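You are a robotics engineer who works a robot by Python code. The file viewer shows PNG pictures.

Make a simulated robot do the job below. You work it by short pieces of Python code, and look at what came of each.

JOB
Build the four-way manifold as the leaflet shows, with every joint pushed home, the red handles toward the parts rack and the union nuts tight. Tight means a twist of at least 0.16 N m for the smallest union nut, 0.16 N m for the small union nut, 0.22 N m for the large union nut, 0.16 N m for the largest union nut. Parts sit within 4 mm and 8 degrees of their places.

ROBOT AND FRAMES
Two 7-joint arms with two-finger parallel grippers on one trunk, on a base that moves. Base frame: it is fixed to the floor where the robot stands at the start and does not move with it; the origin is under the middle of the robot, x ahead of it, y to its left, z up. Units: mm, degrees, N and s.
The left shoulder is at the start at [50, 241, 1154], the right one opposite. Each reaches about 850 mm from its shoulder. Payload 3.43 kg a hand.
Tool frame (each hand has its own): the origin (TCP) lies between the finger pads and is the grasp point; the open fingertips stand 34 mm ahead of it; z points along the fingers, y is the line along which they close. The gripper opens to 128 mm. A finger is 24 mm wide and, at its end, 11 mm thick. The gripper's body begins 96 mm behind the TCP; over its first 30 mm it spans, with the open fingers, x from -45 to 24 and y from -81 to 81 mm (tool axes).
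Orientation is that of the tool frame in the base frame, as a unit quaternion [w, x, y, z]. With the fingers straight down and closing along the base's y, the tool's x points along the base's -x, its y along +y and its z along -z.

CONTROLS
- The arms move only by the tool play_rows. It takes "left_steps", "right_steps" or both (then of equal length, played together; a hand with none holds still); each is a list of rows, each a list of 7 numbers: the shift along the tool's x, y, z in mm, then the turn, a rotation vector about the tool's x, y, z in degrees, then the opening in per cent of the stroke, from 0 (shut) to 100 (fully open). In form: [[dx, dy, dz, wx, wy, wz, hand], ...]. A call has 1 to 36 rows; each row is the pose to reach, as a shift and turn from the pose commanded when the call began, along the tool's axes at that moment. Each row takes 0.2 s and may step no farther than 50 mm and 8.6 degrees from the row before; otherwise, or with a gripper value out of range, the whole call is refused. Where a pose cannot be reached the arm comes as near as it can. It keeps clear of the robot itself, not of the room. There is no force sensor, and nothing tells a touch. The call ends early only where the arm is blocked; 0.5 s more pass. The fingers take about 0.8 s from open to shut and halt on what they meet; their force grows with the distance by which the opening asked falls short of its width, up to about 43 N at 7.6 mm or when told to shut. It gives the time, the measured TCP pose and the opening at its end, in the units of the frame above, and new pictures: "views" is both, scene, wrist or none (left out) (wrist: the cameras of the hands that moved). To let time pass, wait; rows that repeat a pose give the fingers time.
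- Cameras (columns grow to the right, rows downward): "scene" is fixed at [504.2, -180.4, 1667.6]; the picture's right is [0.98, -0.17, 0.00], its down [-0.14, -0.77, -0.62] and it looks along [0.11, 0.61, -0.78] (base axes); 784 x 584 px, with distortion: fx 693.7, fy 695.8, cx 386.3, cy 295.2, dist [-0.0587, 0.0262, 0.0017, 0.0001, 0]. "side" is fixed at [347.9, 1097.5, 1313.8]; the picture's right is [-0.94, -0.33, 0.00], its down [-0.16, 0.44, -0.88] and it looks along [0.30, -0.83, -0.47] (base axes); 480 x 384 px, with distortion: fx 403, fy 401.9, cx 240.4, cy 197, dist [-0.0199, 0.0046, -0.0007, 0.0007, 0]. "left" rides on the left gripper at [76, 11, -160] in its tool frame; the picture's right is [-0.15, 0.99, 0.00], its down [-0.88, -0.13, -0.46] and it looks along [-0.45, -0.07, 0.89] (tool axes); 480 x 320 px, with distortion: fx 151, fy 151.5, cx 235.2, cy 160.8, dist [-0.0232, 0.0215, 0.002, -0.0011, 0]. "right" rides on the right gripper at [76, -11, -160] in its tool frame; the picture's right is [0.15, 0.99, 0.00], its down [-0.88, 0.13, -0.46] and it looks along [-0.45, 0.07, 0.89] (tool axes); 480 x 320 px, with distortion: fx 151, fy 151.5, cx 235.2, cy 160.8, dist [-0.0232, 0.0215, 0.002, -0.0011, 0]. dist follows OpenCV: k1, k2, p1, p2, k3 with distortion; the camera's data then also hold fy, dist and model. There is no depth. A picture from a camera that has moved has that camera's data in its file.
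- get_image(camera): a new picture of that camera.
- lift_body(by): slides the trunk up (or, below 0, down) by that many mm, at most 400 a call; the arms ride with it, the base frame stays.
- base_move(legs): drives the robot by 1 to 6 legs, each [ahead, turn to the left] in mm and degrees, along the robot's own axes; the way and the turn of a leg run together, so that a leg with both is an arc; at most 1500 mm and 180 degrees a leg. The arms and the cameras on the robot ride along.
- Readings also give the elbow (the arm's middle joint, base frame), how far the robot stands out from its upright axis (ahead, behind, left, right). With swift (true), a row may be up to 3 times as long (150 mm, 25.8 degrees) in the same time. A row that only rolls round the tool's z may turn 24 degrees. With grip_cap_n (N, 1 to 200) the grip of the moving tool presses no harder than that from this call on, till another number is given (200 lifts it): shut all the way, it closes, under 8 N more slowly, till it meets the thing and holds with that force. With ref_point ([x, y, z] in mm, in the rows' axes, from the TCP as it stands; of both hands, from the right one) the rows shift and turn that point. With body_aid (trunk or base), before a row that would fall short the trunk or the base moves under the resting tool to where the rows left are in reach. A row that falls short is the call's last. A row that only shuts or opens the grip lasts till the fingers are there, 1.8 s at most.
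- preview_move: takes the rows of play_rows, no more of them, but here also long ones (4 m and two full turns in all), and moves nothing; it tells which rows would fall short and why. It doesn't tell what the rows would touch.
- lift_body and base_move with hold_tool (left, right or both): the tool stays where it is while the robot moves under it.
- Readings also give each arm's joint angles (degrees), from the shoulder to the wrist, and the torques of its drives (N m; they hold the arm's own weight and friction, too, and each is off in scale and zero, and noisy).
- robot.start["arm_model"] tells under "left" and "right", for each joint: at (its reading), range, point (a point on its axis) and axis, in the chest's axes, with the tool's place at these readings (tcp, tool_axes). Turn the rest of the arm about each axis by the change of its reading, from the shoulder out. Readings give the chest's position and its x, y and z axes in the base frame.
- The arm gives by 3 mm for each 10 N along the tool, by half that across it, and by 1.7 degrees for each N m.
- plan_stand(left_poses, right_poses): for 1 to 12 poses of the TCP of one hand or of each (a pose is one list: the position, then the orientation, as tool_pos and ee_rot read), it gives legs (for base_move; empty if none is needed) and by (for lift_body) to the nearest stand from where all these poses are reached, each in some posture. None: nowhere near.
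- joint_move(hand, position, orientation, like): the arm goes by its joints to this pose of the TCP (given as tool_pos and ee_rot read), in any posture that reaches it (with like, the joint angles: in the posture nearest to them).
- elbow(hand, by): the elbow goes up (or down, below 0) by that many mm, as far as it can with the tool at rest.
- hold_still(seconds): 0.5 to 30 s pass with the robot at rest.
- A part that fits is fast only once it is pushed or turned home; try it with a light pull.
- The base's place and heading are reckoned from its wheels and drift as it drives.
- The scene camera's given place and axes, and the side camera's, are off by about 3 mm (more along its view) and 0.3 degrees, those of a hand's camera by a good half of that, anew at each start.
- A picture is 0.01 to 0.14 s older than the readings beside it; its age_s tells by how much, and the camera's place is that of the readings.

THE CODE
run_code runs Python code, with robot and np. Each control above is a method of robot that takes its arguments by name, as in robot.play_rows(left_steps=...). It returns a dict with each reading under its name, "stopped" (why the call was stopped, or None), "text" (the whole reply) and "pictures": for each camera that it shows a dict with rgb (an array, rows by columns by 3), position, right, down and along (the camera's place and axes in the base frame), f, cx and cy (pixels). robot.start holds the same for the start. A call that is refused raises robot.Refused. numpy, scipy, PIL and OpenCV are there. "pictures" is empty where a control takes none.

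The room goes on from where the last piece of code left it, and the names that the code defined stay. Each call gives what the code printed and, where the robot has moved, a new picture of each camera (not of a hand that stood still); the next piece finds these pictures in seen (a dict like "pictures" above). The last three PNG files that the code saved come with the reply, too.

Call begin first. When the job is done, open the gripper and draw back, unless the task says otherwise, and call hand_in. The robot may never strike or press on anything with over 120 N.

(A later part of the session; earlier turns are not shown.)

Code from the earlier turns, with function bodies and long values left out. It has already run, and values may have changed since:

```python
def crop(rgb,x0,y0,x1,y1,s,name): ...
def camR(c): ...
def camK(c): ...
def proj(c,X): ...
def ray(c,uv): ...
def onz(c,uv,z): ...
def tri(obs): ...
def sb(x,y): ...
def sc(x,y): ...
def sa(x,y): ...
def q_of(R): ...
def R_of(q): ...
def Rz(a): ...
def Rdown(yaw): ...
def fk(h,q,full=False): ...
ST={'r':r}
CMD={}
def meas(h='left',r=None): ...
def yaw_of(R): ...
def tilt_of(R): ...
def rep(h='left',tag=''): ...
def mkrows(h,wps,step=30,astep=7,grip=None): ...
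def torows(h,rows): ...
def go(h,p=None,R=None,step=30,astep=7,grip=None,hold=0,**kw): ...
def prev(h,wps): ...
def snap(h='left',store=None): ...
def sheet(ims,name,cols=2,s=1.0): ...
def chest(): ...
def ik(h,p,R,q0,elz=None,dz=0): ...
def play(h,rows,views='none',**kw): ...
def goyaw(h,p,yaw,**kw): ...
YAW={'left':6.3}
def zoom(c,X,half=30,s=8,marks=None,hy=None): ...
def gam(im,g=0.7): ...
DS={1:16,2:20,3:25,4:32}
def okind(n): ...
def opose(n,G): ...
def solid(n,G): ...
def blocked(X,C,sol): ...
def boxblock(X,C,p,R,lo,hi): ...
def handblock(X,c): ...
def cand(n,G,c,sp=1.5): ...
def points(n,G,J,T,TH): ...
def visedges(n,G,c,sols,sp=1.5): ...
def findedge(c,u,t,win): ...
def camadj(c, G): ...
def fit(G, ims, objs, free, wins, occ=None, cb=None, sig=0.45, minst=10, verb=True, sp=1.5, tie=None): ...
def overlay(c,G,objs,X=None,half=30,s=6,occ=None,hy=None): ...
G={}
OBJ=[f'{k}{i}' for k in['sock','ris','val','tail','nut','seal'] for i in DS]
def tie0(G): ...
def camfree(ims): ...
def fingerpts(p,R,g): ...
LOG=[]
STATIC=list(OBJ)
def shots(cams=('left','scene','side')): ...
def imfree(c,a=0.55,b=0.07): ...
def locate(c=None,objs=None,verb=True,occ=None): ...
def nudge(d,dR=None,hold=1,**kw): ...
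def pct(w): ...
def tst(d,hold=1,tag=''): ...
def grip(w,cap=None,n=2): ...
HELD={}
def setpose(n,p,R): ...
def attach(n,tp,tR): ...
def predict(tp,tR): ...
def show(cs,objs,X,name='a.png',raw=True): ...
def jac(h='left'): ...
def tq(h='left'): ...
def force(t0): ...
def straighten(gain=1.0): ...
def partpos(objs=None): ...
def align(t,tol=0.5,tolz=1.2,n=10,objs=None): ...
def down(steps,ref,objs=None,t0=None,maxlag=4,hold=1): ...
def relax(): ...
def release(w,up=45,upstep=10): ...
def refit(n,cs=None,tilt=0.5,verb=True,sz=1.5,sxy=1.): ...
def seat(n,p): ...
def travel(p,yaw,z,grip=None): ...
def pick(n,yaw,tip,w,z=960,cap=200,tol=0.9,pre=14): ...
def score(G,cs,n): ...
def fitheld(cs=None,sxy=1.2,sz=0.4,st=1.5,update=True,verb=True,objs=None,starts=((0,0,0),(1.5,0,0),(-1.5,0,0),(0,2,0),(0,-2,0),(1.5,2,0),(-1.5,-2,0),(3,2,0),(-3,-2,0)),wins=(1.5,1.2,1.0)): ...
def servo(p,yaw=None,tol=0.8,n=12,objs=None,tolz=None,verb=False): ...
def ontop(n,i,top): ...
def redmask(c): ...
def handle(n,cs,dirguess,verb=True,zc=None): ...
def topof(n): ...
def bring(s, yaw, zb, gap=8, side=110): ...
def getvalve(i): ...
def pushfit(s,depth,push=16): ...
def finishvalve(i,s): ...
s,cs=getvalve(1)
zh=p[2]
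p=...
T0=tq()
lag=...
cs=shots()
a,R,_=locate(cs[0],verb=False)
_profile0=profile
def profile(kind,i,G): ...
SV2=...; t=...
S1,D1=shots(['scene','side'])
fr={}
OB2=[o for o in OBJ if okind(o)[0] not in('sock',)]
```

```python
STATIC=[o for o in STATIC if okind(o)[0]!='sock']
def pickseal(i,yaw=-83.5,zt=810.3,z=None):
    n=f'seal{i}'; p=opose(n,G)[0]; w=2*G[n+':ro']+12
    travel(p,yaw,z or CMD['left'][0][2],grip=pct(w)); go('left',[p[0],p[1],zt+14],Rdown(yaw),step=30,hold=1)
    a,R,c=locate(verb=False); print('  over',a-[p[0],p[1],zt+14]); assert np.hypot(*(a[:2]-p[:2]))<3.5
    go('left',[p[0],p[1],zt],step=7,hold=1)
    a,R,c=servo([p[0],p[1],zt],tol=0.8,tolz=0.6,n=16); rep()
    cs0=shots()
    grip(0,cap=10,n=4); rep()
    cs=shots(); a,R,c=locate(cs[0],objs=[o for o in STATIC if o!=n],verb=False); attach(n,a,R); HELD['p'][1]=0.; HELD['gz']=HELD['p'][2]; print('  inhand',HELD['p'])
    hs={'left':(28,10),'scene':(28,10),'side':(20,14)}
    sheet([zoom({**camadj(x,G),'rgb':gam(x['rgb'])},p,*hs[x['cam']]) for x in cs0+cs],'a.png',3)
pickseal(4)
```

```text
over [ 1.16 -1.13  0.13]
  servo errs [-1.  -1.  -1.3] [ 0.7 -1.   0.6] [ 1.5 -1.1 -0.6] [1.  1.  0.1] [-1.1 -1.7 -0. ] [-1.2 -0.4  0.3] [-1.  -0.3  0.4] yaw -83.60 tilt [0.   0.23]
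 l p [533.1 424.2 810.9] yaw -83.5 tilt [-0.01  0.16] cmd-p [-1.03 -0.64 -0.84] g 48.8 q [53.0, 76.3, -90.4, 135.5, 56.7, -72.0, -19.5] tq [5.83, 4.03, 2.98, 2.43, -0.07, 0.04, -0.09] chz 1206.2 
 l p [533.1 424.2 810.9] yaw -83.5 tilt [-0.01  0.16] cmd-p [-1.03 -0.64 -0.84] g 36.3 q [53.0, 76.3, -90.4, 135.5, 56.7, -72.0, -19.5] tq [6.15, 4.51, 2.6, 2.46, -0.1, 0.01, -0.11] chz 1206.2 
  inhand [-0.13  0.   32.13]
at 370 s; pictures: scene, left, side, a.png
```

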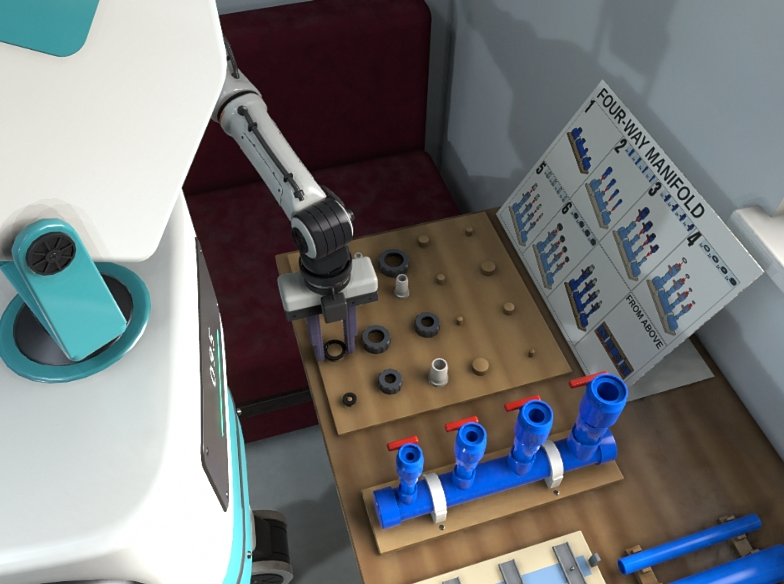

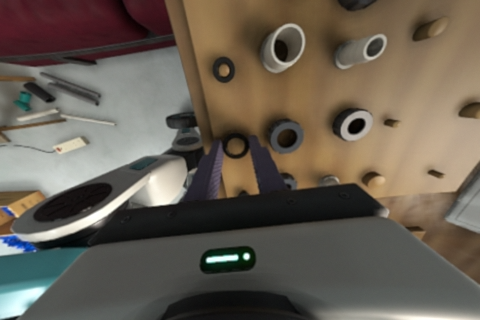

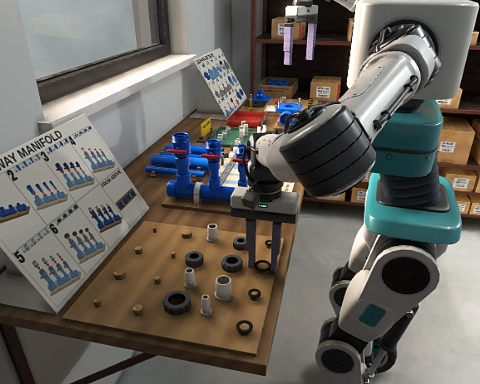

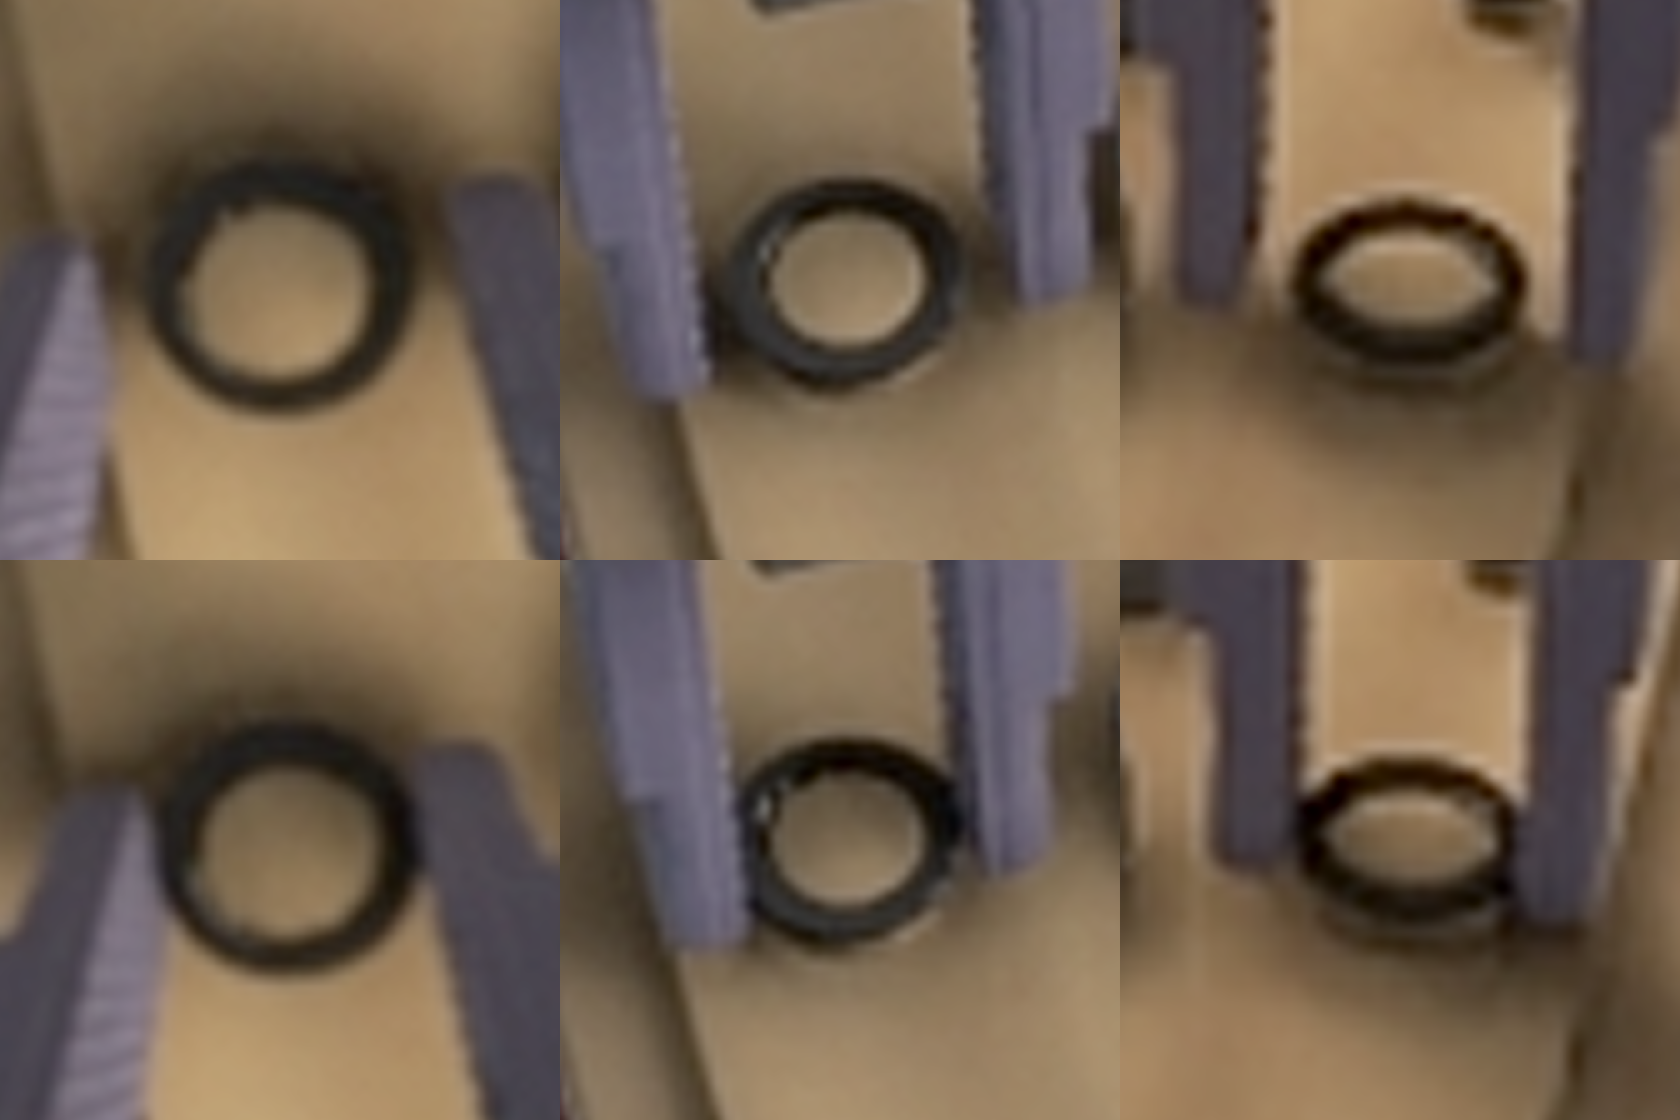

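```python
def fitring(cs=None,update=True,sz=0.5,st=3,verb=True):
    cs=cs or shots(); n=HELD['n']; c=cs[0]
    predict(c['tp'],c['tR']); a,R,_=locate(c,verb=False); predict(a,R); p0=opose(n,G)[0]
    for x in cs[1:]: x['tp'],x['tR']=a,R
    fr={n+'.x':(p0[0],1.),n+'.y':(p0[1],1.),n+'.z':(p0[2],sz),n+'.tx':(G[n+'.tx'],st),n+'.ty':(G[n+'.ty'],st)}
    sd,obs=fit(G,cs,[n],fr,[2,1.5,1.2,1.0],occ=[n],verb=False,sp=1.2); p,Ro=opose(n,G)
    if update: attach(n,a,R)
    if verb: print('  tool',a,'| part',p,'tilt',np.degrees(Ro[:2,2]),'shift',p-p0,'inhand',R.T@(p-a),'g',ST['r']['left_grip_width'])
    return p,Ro,a,R,cs
nudge([0,0,14],step=4); p,Ro,a,R,cs=fitring(update=False); show(cs,['seal4'],p)
```

```text
tool [532.35 425.31 824.8 ] | part [532.5  425.36 793.25] tilt [-1.22  0.13] shift [0.12 0.03 0.59] inhand [-0.11  0.12 31.54] g 36.3
at 371 s; pictures: scene, left, side, a.png
```

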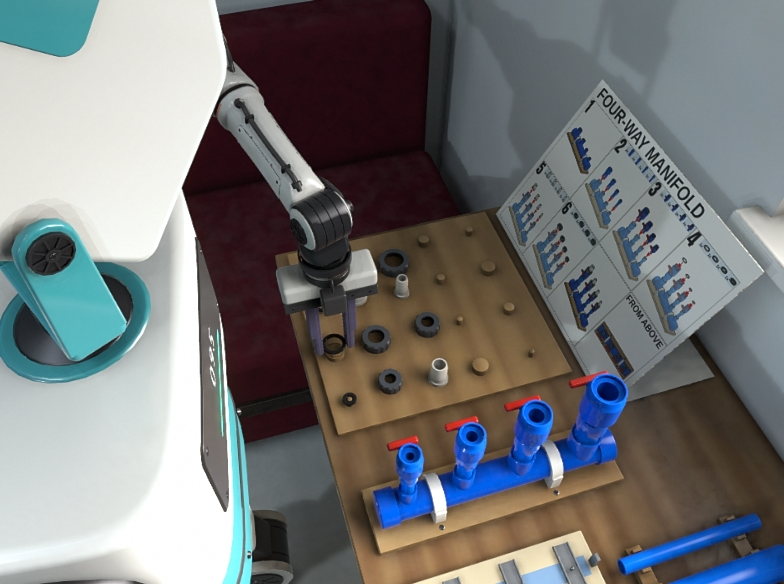

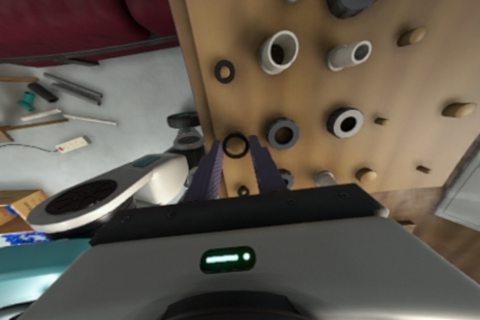

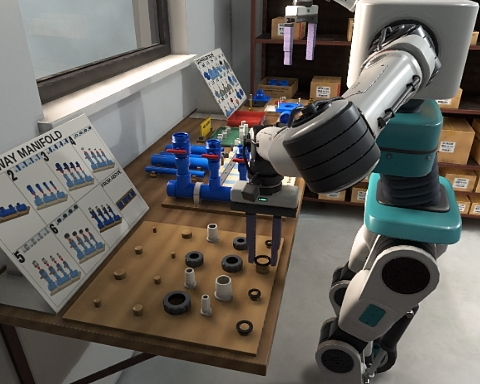

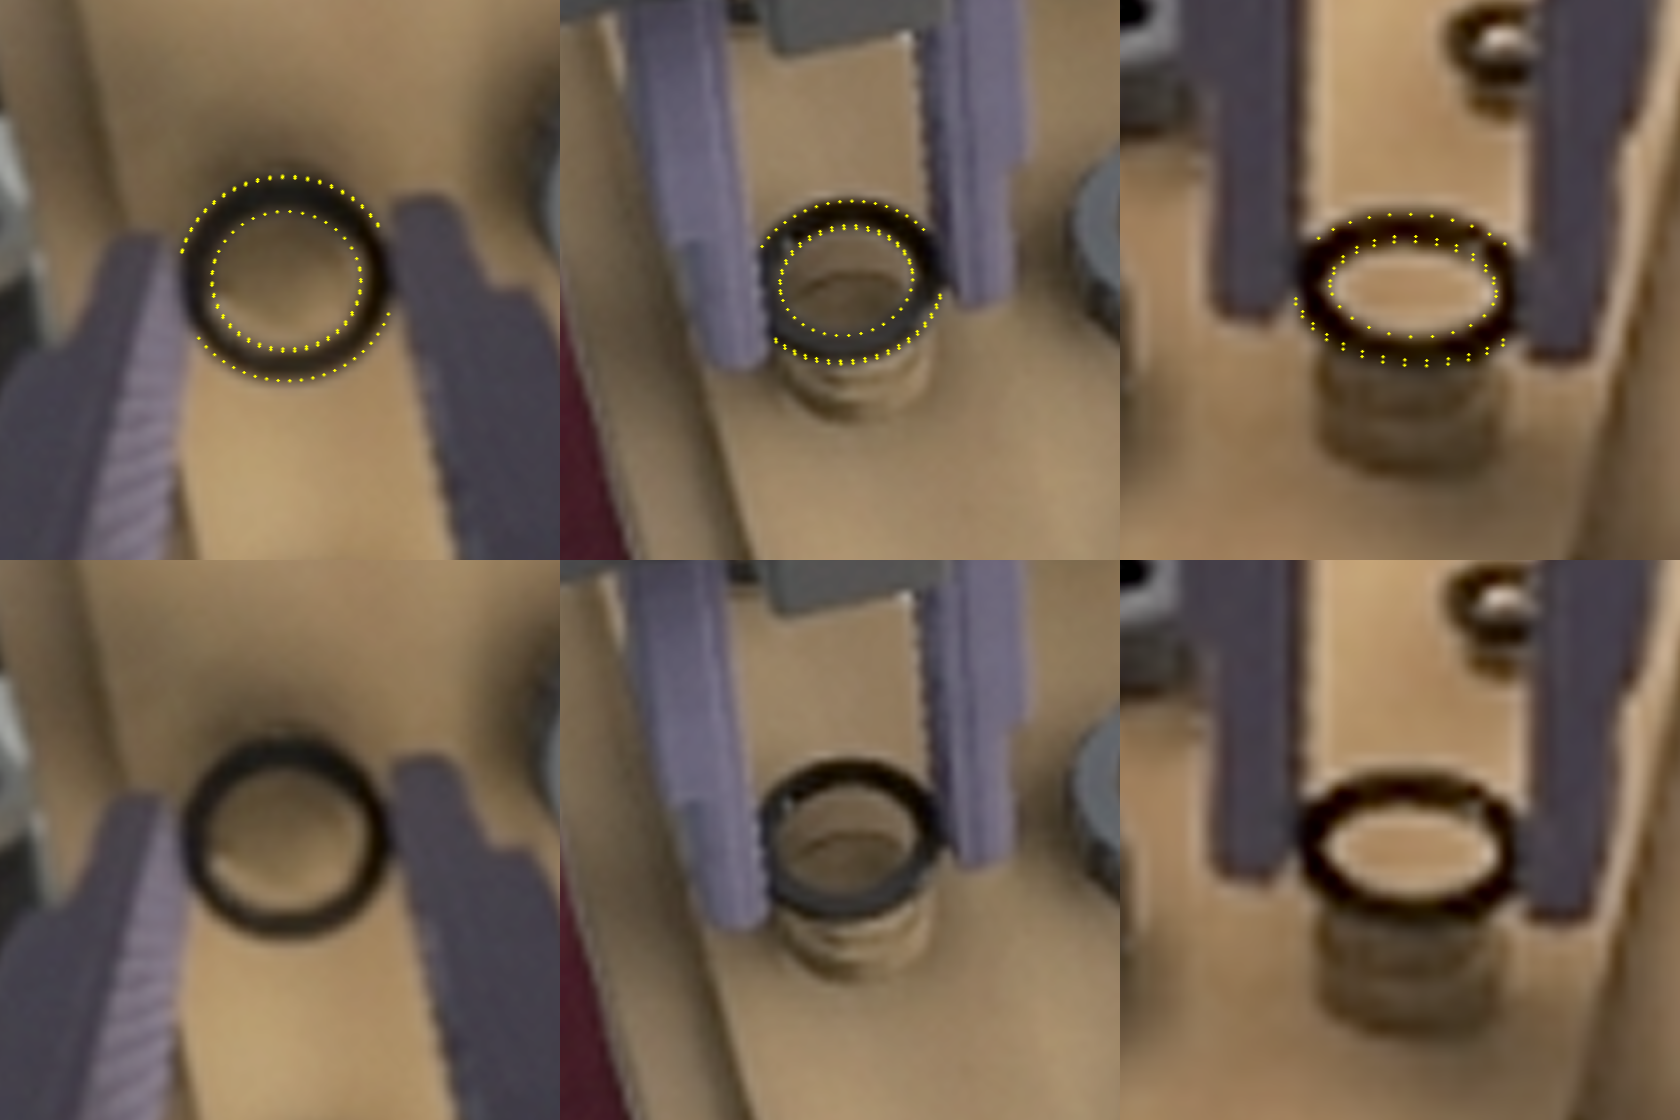

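```python
def alignring(t,ztool,tol=0.4,tolz=0.9,n=25):
    offs=[]; errs=[]
    for k in range(n+1):
        p,Ro,a,R,cs=fitring(shots(['left','scene']),update=False,verb=False,sz=0.3); e=np.r_[t[:2]-p[:2],ztool-a[2]]; errs.append(np.round(e,1))
        if (np.hypot(*e[:2])<tol*(1+k/40) and abs(e[2])<tolz) or k==n: break
        offs.append(CMD['left'][0]+e); want=np.mean(offs,0)
        nudge(want-CMD['left'][0]+0.25*e+np.random.randn(3)*[.3,.3,.15]*(k>1))
    print('  errs',*errs,'inhand',R.T@(p-a),'tilt',np.degrees(Ro[:2,2])); return e,cs
def overvalve(i,z=1018):
    t=topof(f'val{i}'); c=CMD['left'][0]; go('left',[c[0],c[1],z],step=25); go('left',[t[0],t[1],z],step=25)
    go('left',[t[0],t[1],t[2]+41],step=10,hold=1); return t
t=overvalve(4); p,Ro,a,R,cs=fitring(); print(t-p)
e,cs=alignring(t,t[2]+36.3); cs+=shots(['side']); show(cs,['seal4','val4'],t)
```

```text
STOPPED None
clock: 371.8
left_tool_pos: [532.8, 424.6, 898.4]
left_ee_rot: [-0.001, 0.667, 0.745, 0.001]
left_grip_width: 36.3
left_joint angles: [62.2, 82.1, -80.7, 143.9, 72.9, -82.6, -21.6]
left_joint torques: [6.28, 4.18, 3.12, 1.48, -0.03, -0.11, -0.14]
left_elbow: [376.2, 677.3, 1179.0]
left hand out of reach, approached as far as the arm can: row 4 (row 4: joint 4 at its end (1 is at the shoulder); short by 23.0 mm and 0.0 degrees)
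right_tool_pos: [639.1, -331.1, 1116.6]
right_ee_rot: [-0.002, 0.173, 0.985, 0.0]
right_grip_width: 128.1
right_joint angles: [110.4, 84.2, -84.7, 104.1, 98.9, -114.3, 42.5]
right_joint torques: [8.54, -2.4, 7.33, -0.6, -0.16, -0.08, 0.02]
right_elbow: [381.3, -415.9, 1225.0]
left joints allow a turn about the tool's z of: [150.0, -190.0]
trunk travel left (down, up): [-375.0, 26.0]
robot x, y, heading: [276.4, 126.5, 0.8]
stands out: [405.0, 280.0, 606.0, 604.0]
chest position: [275.2, 129.6, 1206.2]
chest axes: [[0.9999, 0.0117, -0.0001], [-0.0117, 0.9999, 0.0], [0.0001, 0.0, 1.0]]
Traceback (most recent call last):
  File "code48", line 13, in <module>
    t=overvalve(4); p,Ro,a,R,cs=fitring(); print(t-p)
  File "code48", line 11, in overvalve
    t=topof(f'val{i}'); c=CMD['left'][0]; go('left',[c[0],c[1],z],step=25); go('left',[t[0],t[1],z],step=25)
                                          ~~^^^^^^^^^^^^^^^^^^^^^^^^^^^^^^
  File "code6", line 43, in go
    return play(h,rows,**kw)
  File "code9", line 14, in play
    print('STOPPED',r['stopped']); print(r['text']); CMD[h]=meas(h); raise RuntimeError('stopped')
                                                                     ^^^^^^^^^^^^^^^^^^^^^^^^^^^^^
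RuntimeError: stopped
at 372 s; pictures: scene, left, side
```

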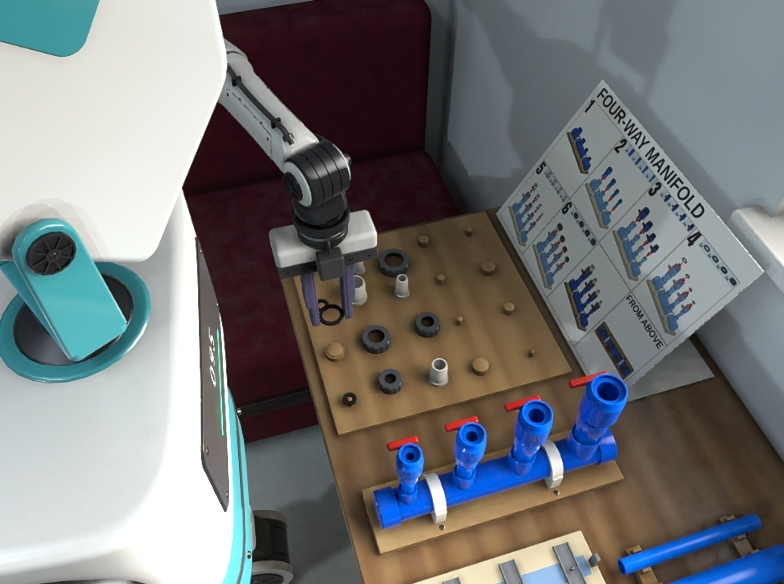

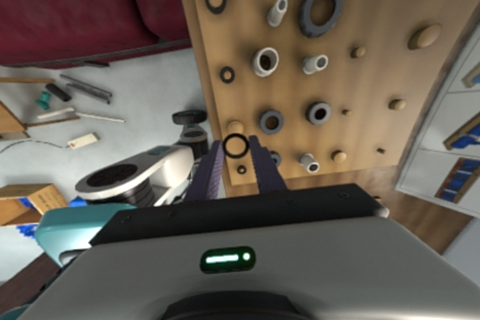

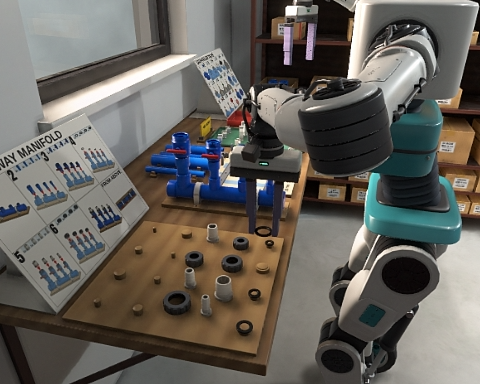

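```python
def overvalve(i,z=1018):
    t=topof(f'val{i}'); c=CMD['left'][0]
    if c[2]<875: go('left',[c[0],c[1],875],step=15)
    go('left',[max(c[0],640),min(c[1],420),900],step=25); rep()
    go('left',[max(t[0],640),t[1]+110,z],step=25); go('left',[t[0],t[1],z],step=25)
    go('left',[t[0],t[1],t[2]+42],Rdown(YAW['left']),step=10,hold=1); rep(); return t
t=overvalve(4); p,Ro,a,R,cs=fitring(); print(t-p)
e,cs=alignring(t,t[2]+36.3); cs+=shots(['side']); show(cs,['seal4','val4'],t)
```

```text
l p [640.7 417.6 901.5] yaw -83.5 tilt [-0.01  0.16] cmd-p [-0.7  2.4 -1.5] g 36.3 q [69.4, 66.8, -80.2, 122.7, 78.2, -86.8, -28.7] tq [9.59, 2.85, 4.12, 1.08, -0.16, 0.11, -0.02] chz 1205.0 
 l p [ 838.8  185.  1005.7] yaw -83.5 tilt [-0.31 -0.18] cmd-p [-0.74  2.68 -0.78] g 36.3 q [87.8, 8.2, -77.7, 59.5, 82.3, -99.2, -33.8] tq [17.72, 0.25, 3.92, 0.61, -0.16, 0.08, -0.07] chz 1203.9 
  tool [ 838.59  186.46 1005.52] | part [838.71 186.71 974.5 ] tilt [4.13 0.41] shift [0.29 0.45 1.12] inhand [ 0.28  0.33 31.01] g 36.3
[ -0.65   0.97 -11.59]
  errs [-0.9  1.  -6.3] [-0.3 -1.4  1. ] [-0.5 -0.6  1.4] [-0.1 -0.3  0.4] inhand [ 0.93  0.71 30.96] tilt [4.2  0.88]
at 380 s; pictures: scene, left, side, a.png
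```

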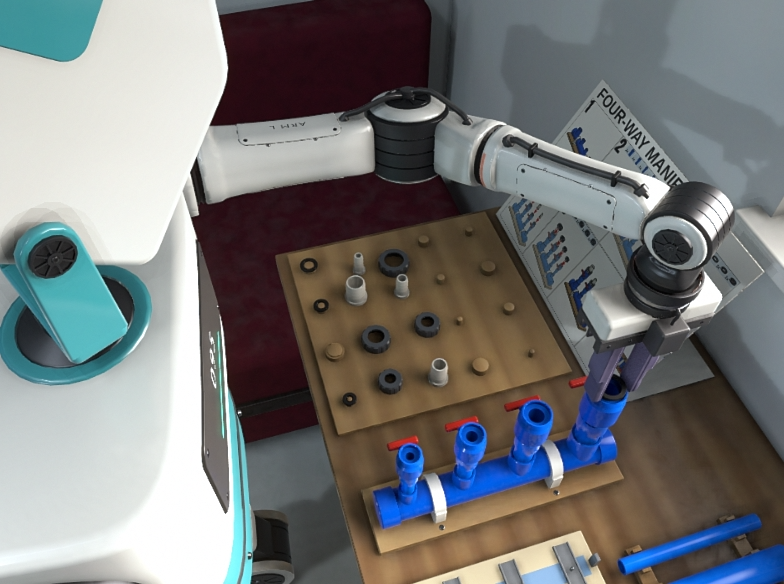

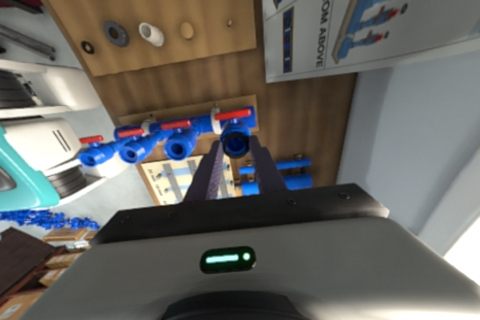

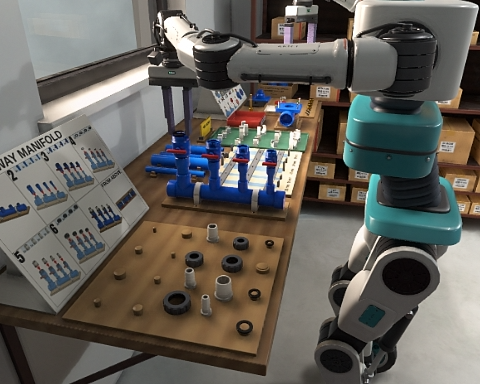

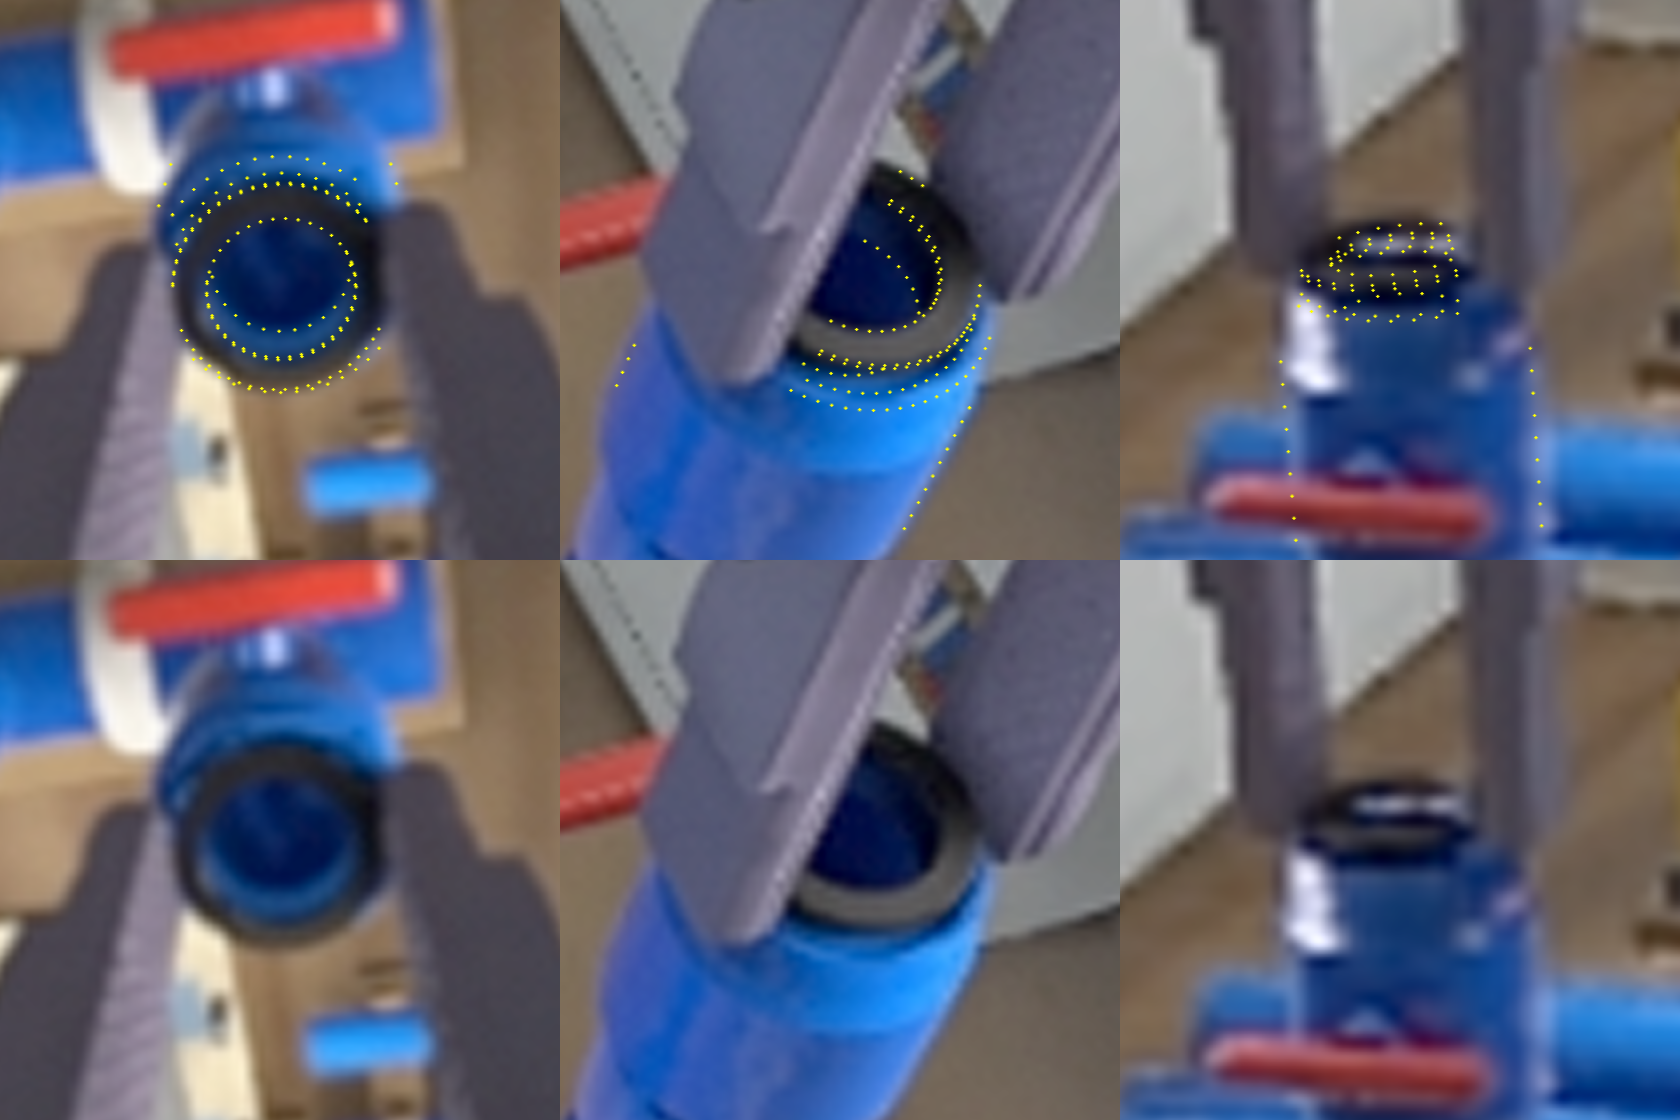

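```python
for i in DS:
    n=f'seal{i}'; G[n+':H']=2.8; G[n+':ro']=DS[i]/2+2.1; G[n+':ri']=DS[i]/2-3.0
    if i<4: G[n+'.z']=777.2
HELD['p']=np.array([-0.1,0.1,32.5]); HELD['ax']=np.array([0,0,-1.])
for sub in([0,1,2],[0],[0,1]):
    p,Ro,a,R,_=fitring([cs[k] for k in sub],update=False,st=1.0,sz=0.3); print(sub,t-p)
show(cs,['seal4','val4'],t,raw=False)
```

```text
tool [837.6  187.14 998.75] | part [837.78 187.77 966.08] tilt [0.76 1.1 ] shift [ 0.2   0.87 -0.16] inhand [ 0.74  0.4  32.66] g 36.3
[0, 1, 2] [ 0.28 -0.09 -3.17]
  tool [837.65 187.15 998.77] | part [837.75 187.79 966.31] tilt [0.72 0.84] shift [0.13 0.88 0.03] inhand [ 0.76  0.32 32.46] g 36.3
[0] [ 0.31 -0.11 -3.39]
  tool [837.63 187.15 998.78] | part [837.78 187.78 966.36] tilt [0.88 0.71] shift [0.17 0.87 0.07] inhand [ 0.74  0.37 32.42] g 36.3
[0, 1] [ 0.28 -0.1  -3.44]
at 380 s; pictures: a.png
```

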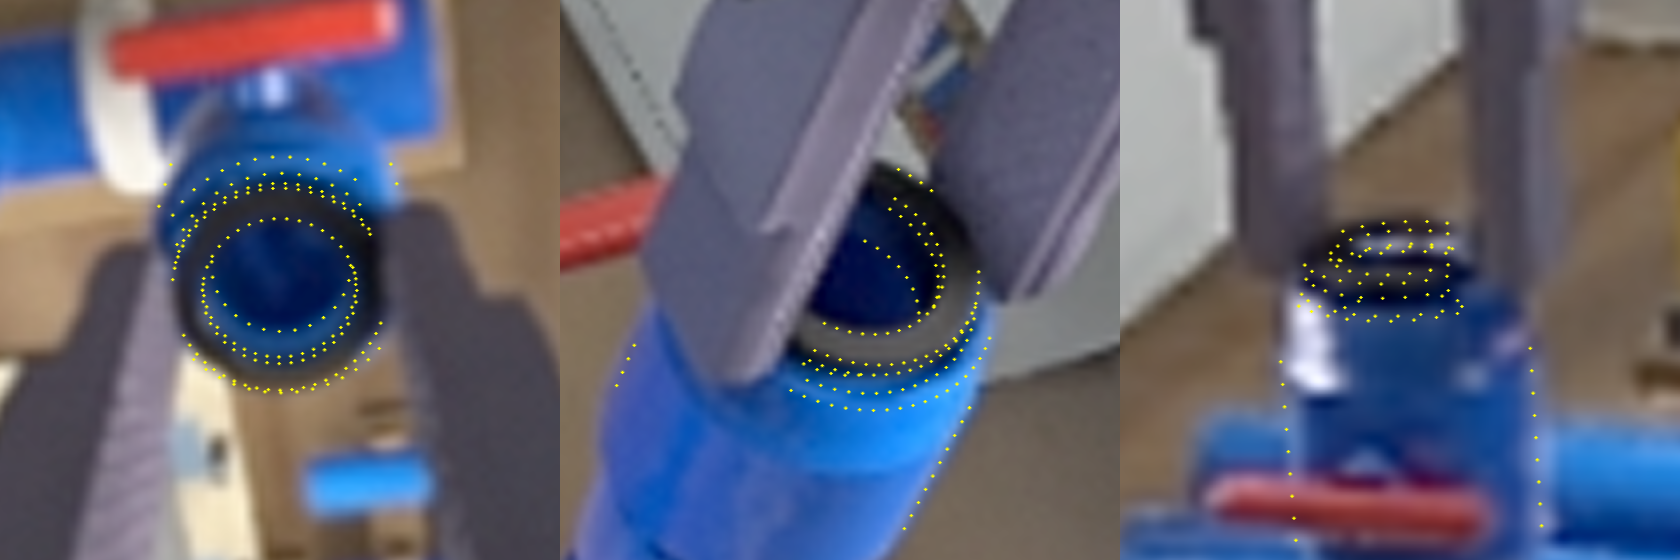

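```python
def letseal(i,t):
    n=f'seal{i}'; grip(2*G[n+':ro']+7,n=4); cs0=shots(['left','scene','side']); 
    seat(n,t-[0,0,G[f'val{i}:dep']]); STATIC.remove(n); nudge([0,0,12],step=6,grip=pct(2*G[n+':ro']+16),hold=0); go('left',CMD['left'][0]+[0,0,35],grip=pct(90),hold=2)
    cs=shots(); a,R,_=locate(cs[0],verb=False)
    for x in cs[1:]: x['tp'],x['tR']=a,R
    p0=opose(n,G)[0]; fr={n+'.x':(p0[0],1.),n+'.y':(p0[1],1.),n+'.z':(p0[2],2.),n+'.tx':(0.,5.),n+'.ty':(0.,5.)}
    sd,obs=fit(G,cs,[n],fr,[2,1.5,1.2,1.0],occ=OBJ,verb=False,sp=1.2); p,Ro=opose(n,G); print('  seal-top',p-t,'tilt',np.degrees(Ro[:2,2]))
    hs={'left':(28,10),'scene':(28,10),'side':(20,14)}
    sheet([zoom({**camadj(x,G),'rgb':gam(x['rgb'])},t,*hs[x['cam']]) for x in cs0+cs],'a.png',3); return cs
cs=letseal(4,t)
```

```text
seal-top [-0.21 -0.41 -4.5 ] tilt [1.53 0.32]
at 383 s; pictures: scene, left, side, a.png
```

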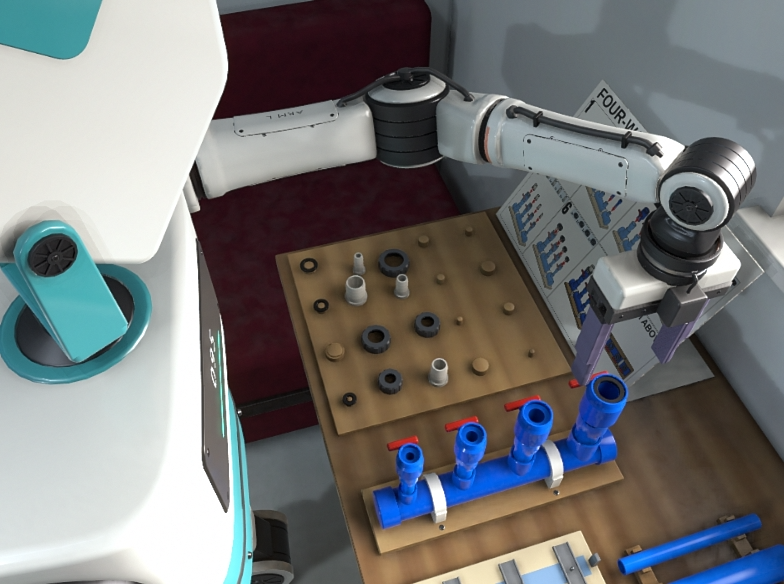

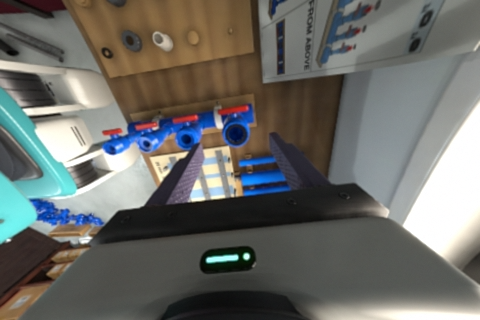

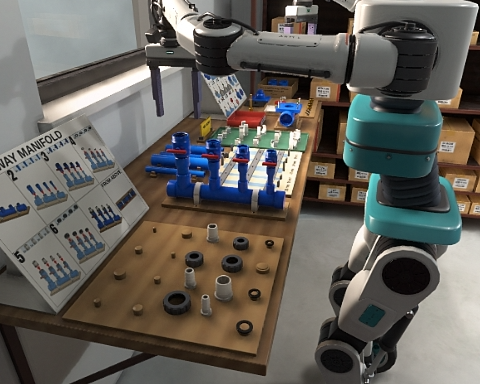

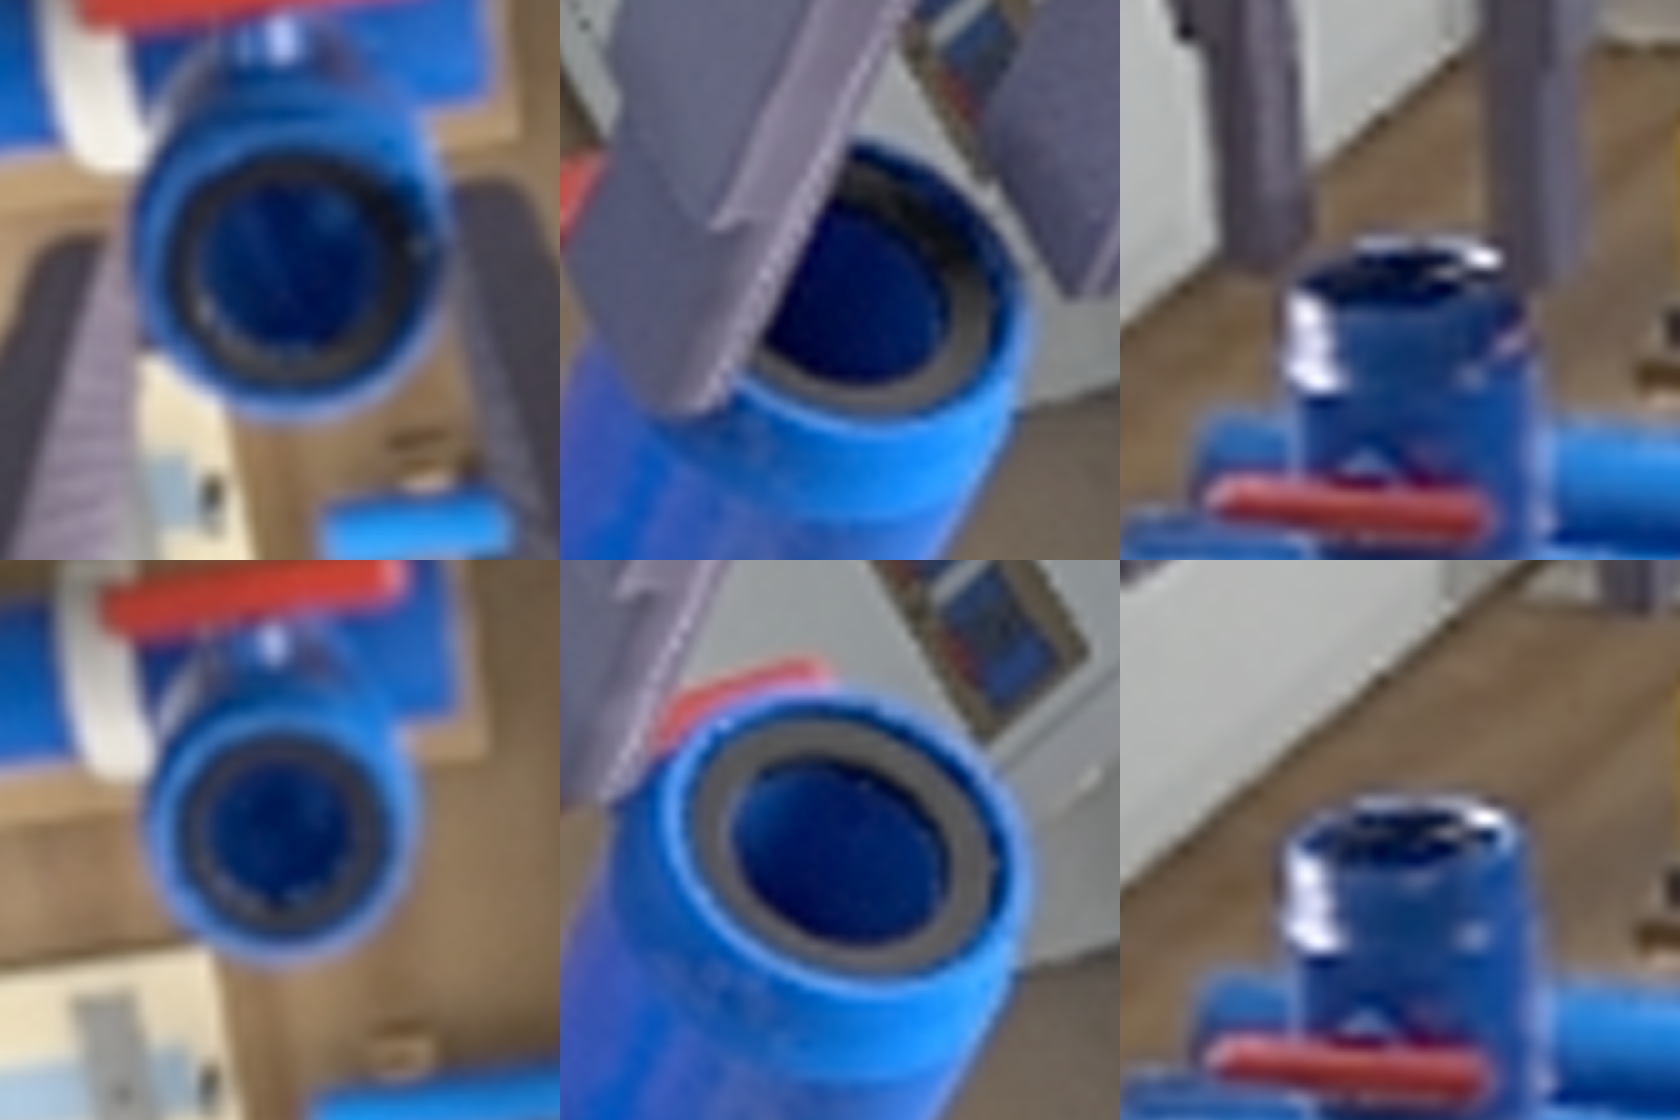

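```python
setpose('seal4',topof('val4')-[0,0,5.0],np.eye(3)); STATIC.append('seal4')
def toboard():
    c=CMD['left'][0]
    go('left',[max(c[0],650),c[1]+110,max(c[2],1018)],step=35); go('left',[650,420,900],step=35); go('left',[600,430,872],step=35)
toboard(); pickseal(3,zt=810.2)
nudge([0,0,14],step=4); p,Ro,a,R,cs=fitring(st=1.5); show(cs,['seal3'],p,'b.png',raw=False)
```

```text
over [-0.41 -1.55 -0.36]
  servo errs [-0.8  2.7  0.4] [ 0.6 -0.3  1.8] [-0.4  2.  -0.2] [ 0.1  0.6 -1.3] [ 0.2 -2.7  2.2] [-0.5  2.7 -1.9] [-0. -0.  1.] [-0.1  1.6 -0.3] [0.8 1.2 0.6] [-0.4  1.2 -1.1] [-1.2 -0.4 -1.2] [ 1.8  0.4 -0.3] [ 0.3 -0.9  0.1] yaw -83.34 tilt [-0.18 -0.01]
 l p [512.7 604.5 810.4] yaw -83.4 tilt [-0.16 -0.01] cmd-p [0.21 1.52 0.18] g 40.9 q [50.4, 101.1, -90.0, 119.7, 75.4, -52.9, -60.5] tq [3.63, 6.64, 3.33, 0.08, -0.02, -0.02, -0.15] chz 1206.6 
 l p [512.9 604.6 810.4] yaw -83.4 tilt [-0.16 -0.01] cmd-p [0.01 1.42 0.18] g 29.3 q [50.4, 101.1, -90.0, 119.7, 75.4, -52.9, -60.5] tq [3.49, 7.01, 3.2, 0.34, -0.07, 0.02, -0.08] chz 1206.6 
  inhand [-1.17  0.   32.99]
  tool [512.69 604.93 825.46] | part [512.92 603.56 793.41] tilt [-4.07  0.97] shift [ 0.09 -0.11  0.94] inhand [-1.29  0.08 32.05] g 29.3
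at 404 s; pictures: scene, left, side, a.png, b.png
```

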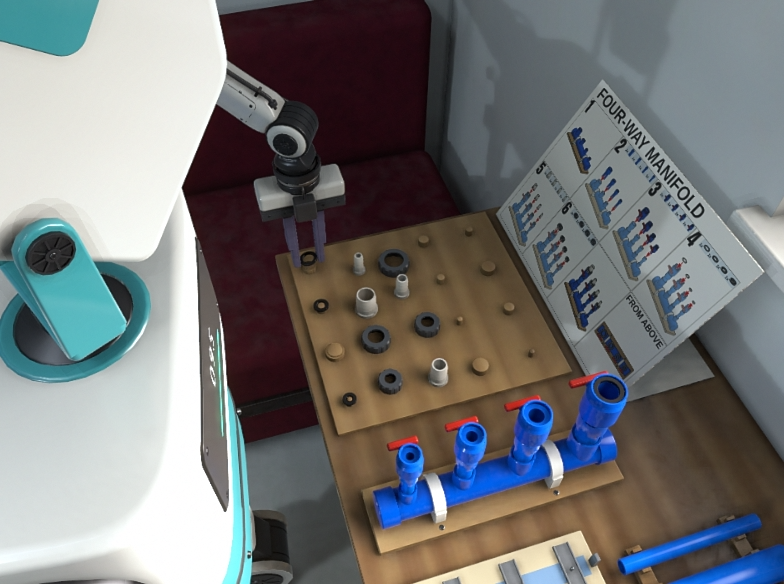

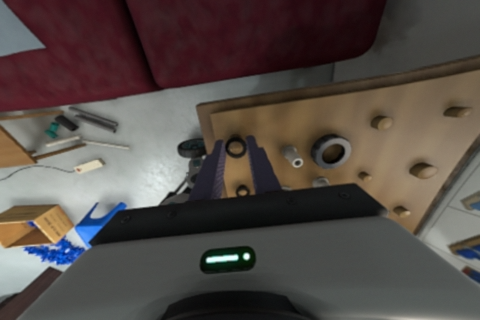

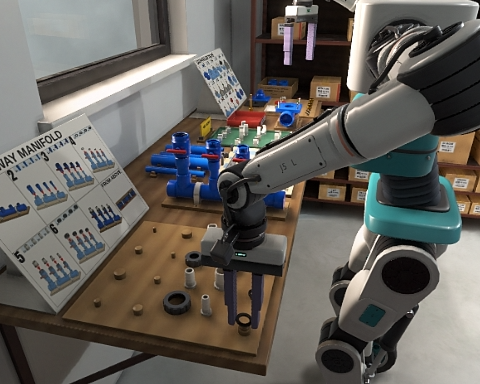

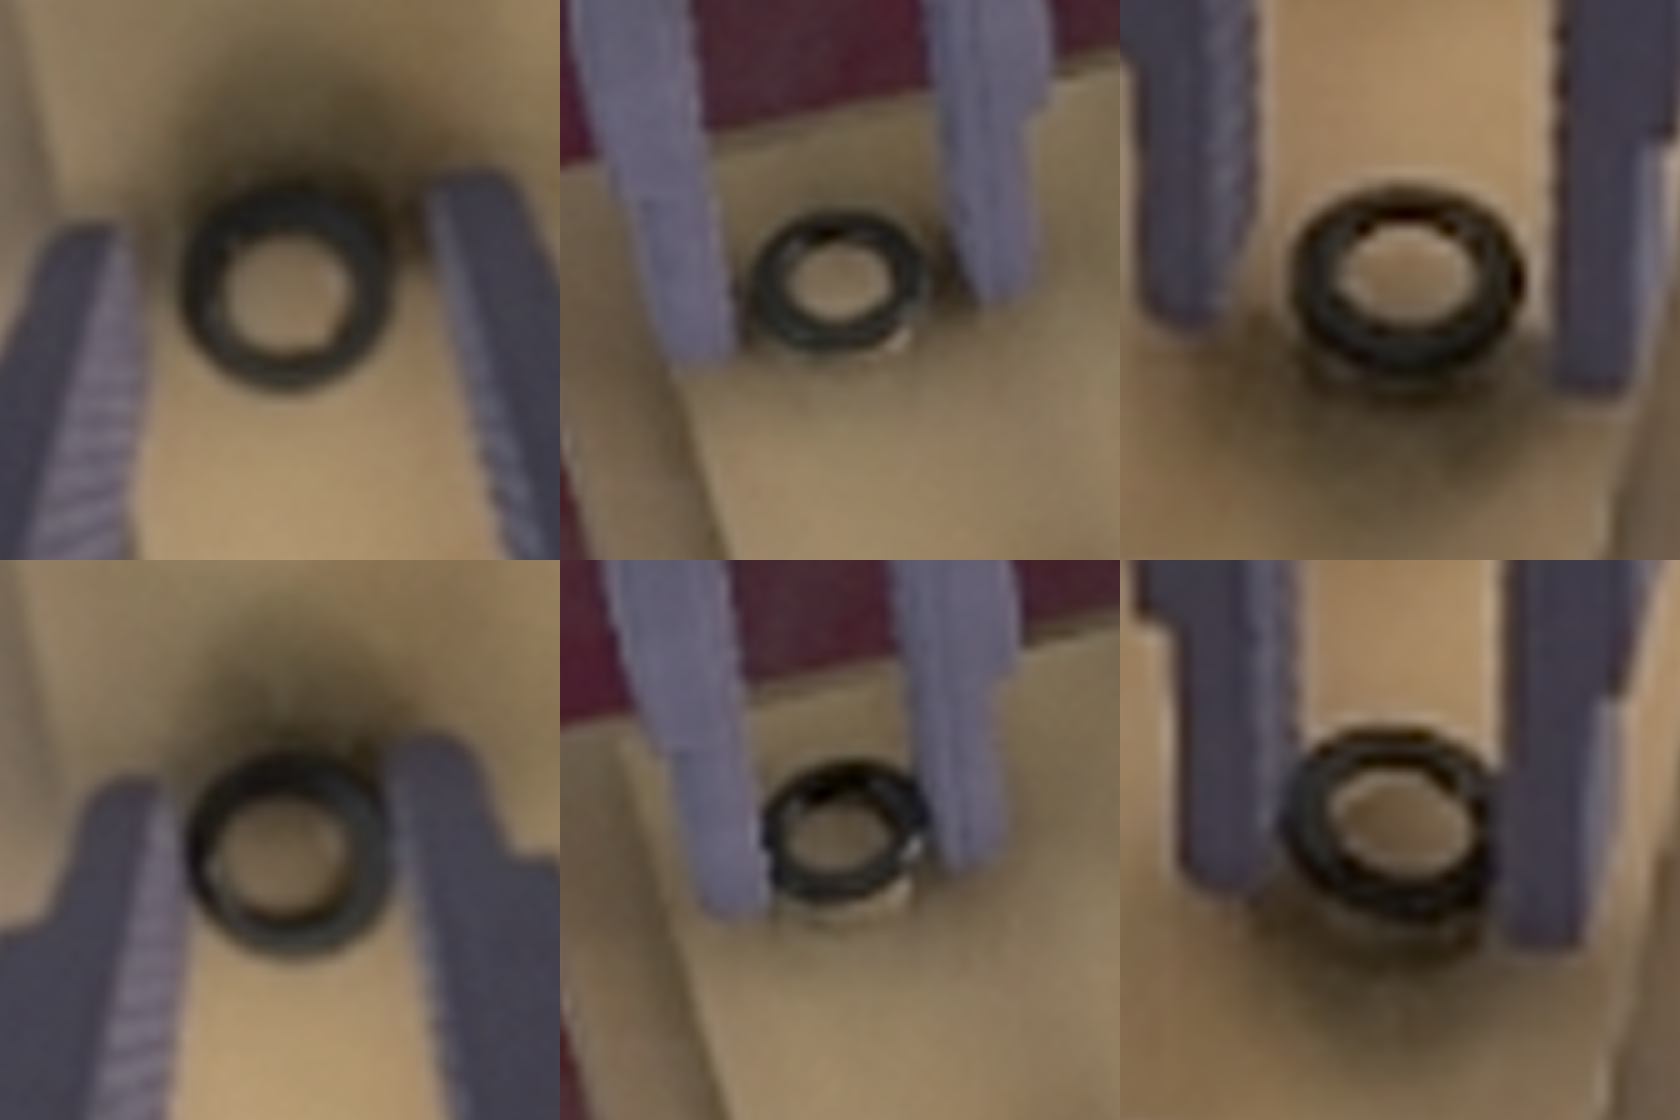

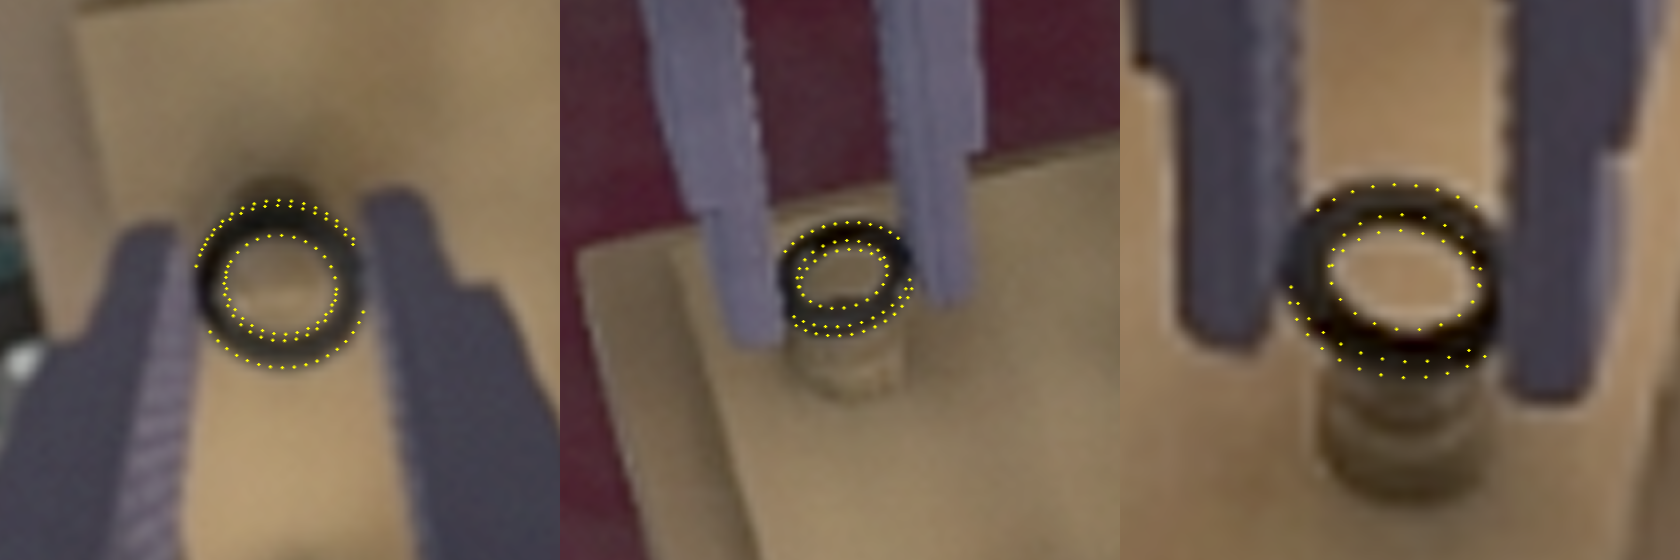

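```python
p=opose('tail4',G)[0]+[5,-12,15]
print([(c['id'],np.round(c['tp'])) for c in LOG[-18:-13]])
ims=[zoom({**camadj(x,G),'rgb':gam(x['rgb'])},p,40,7) for x in(S1,cs[1])]+[zoom({**camadj(x,G),'rgb':gam(x['rgb'])},p,28,10) for x in(cs[2],)]
sheet(ims,'a.png',3)
sheet([c['rgb'][:210] for c in LOG[-18:-14]],'b.png',2,1.7)
```

```text
[('p342', array([838., 187., 999.])), ('p348', array([ 838.,  188., 1046.])), ('p351', array([512., 602., 824.])), ('p352', array([514., 602., 810.])), ('p353', array([512., 603., 810.]))]
at 404 s; pictures: a.png, b.png
```

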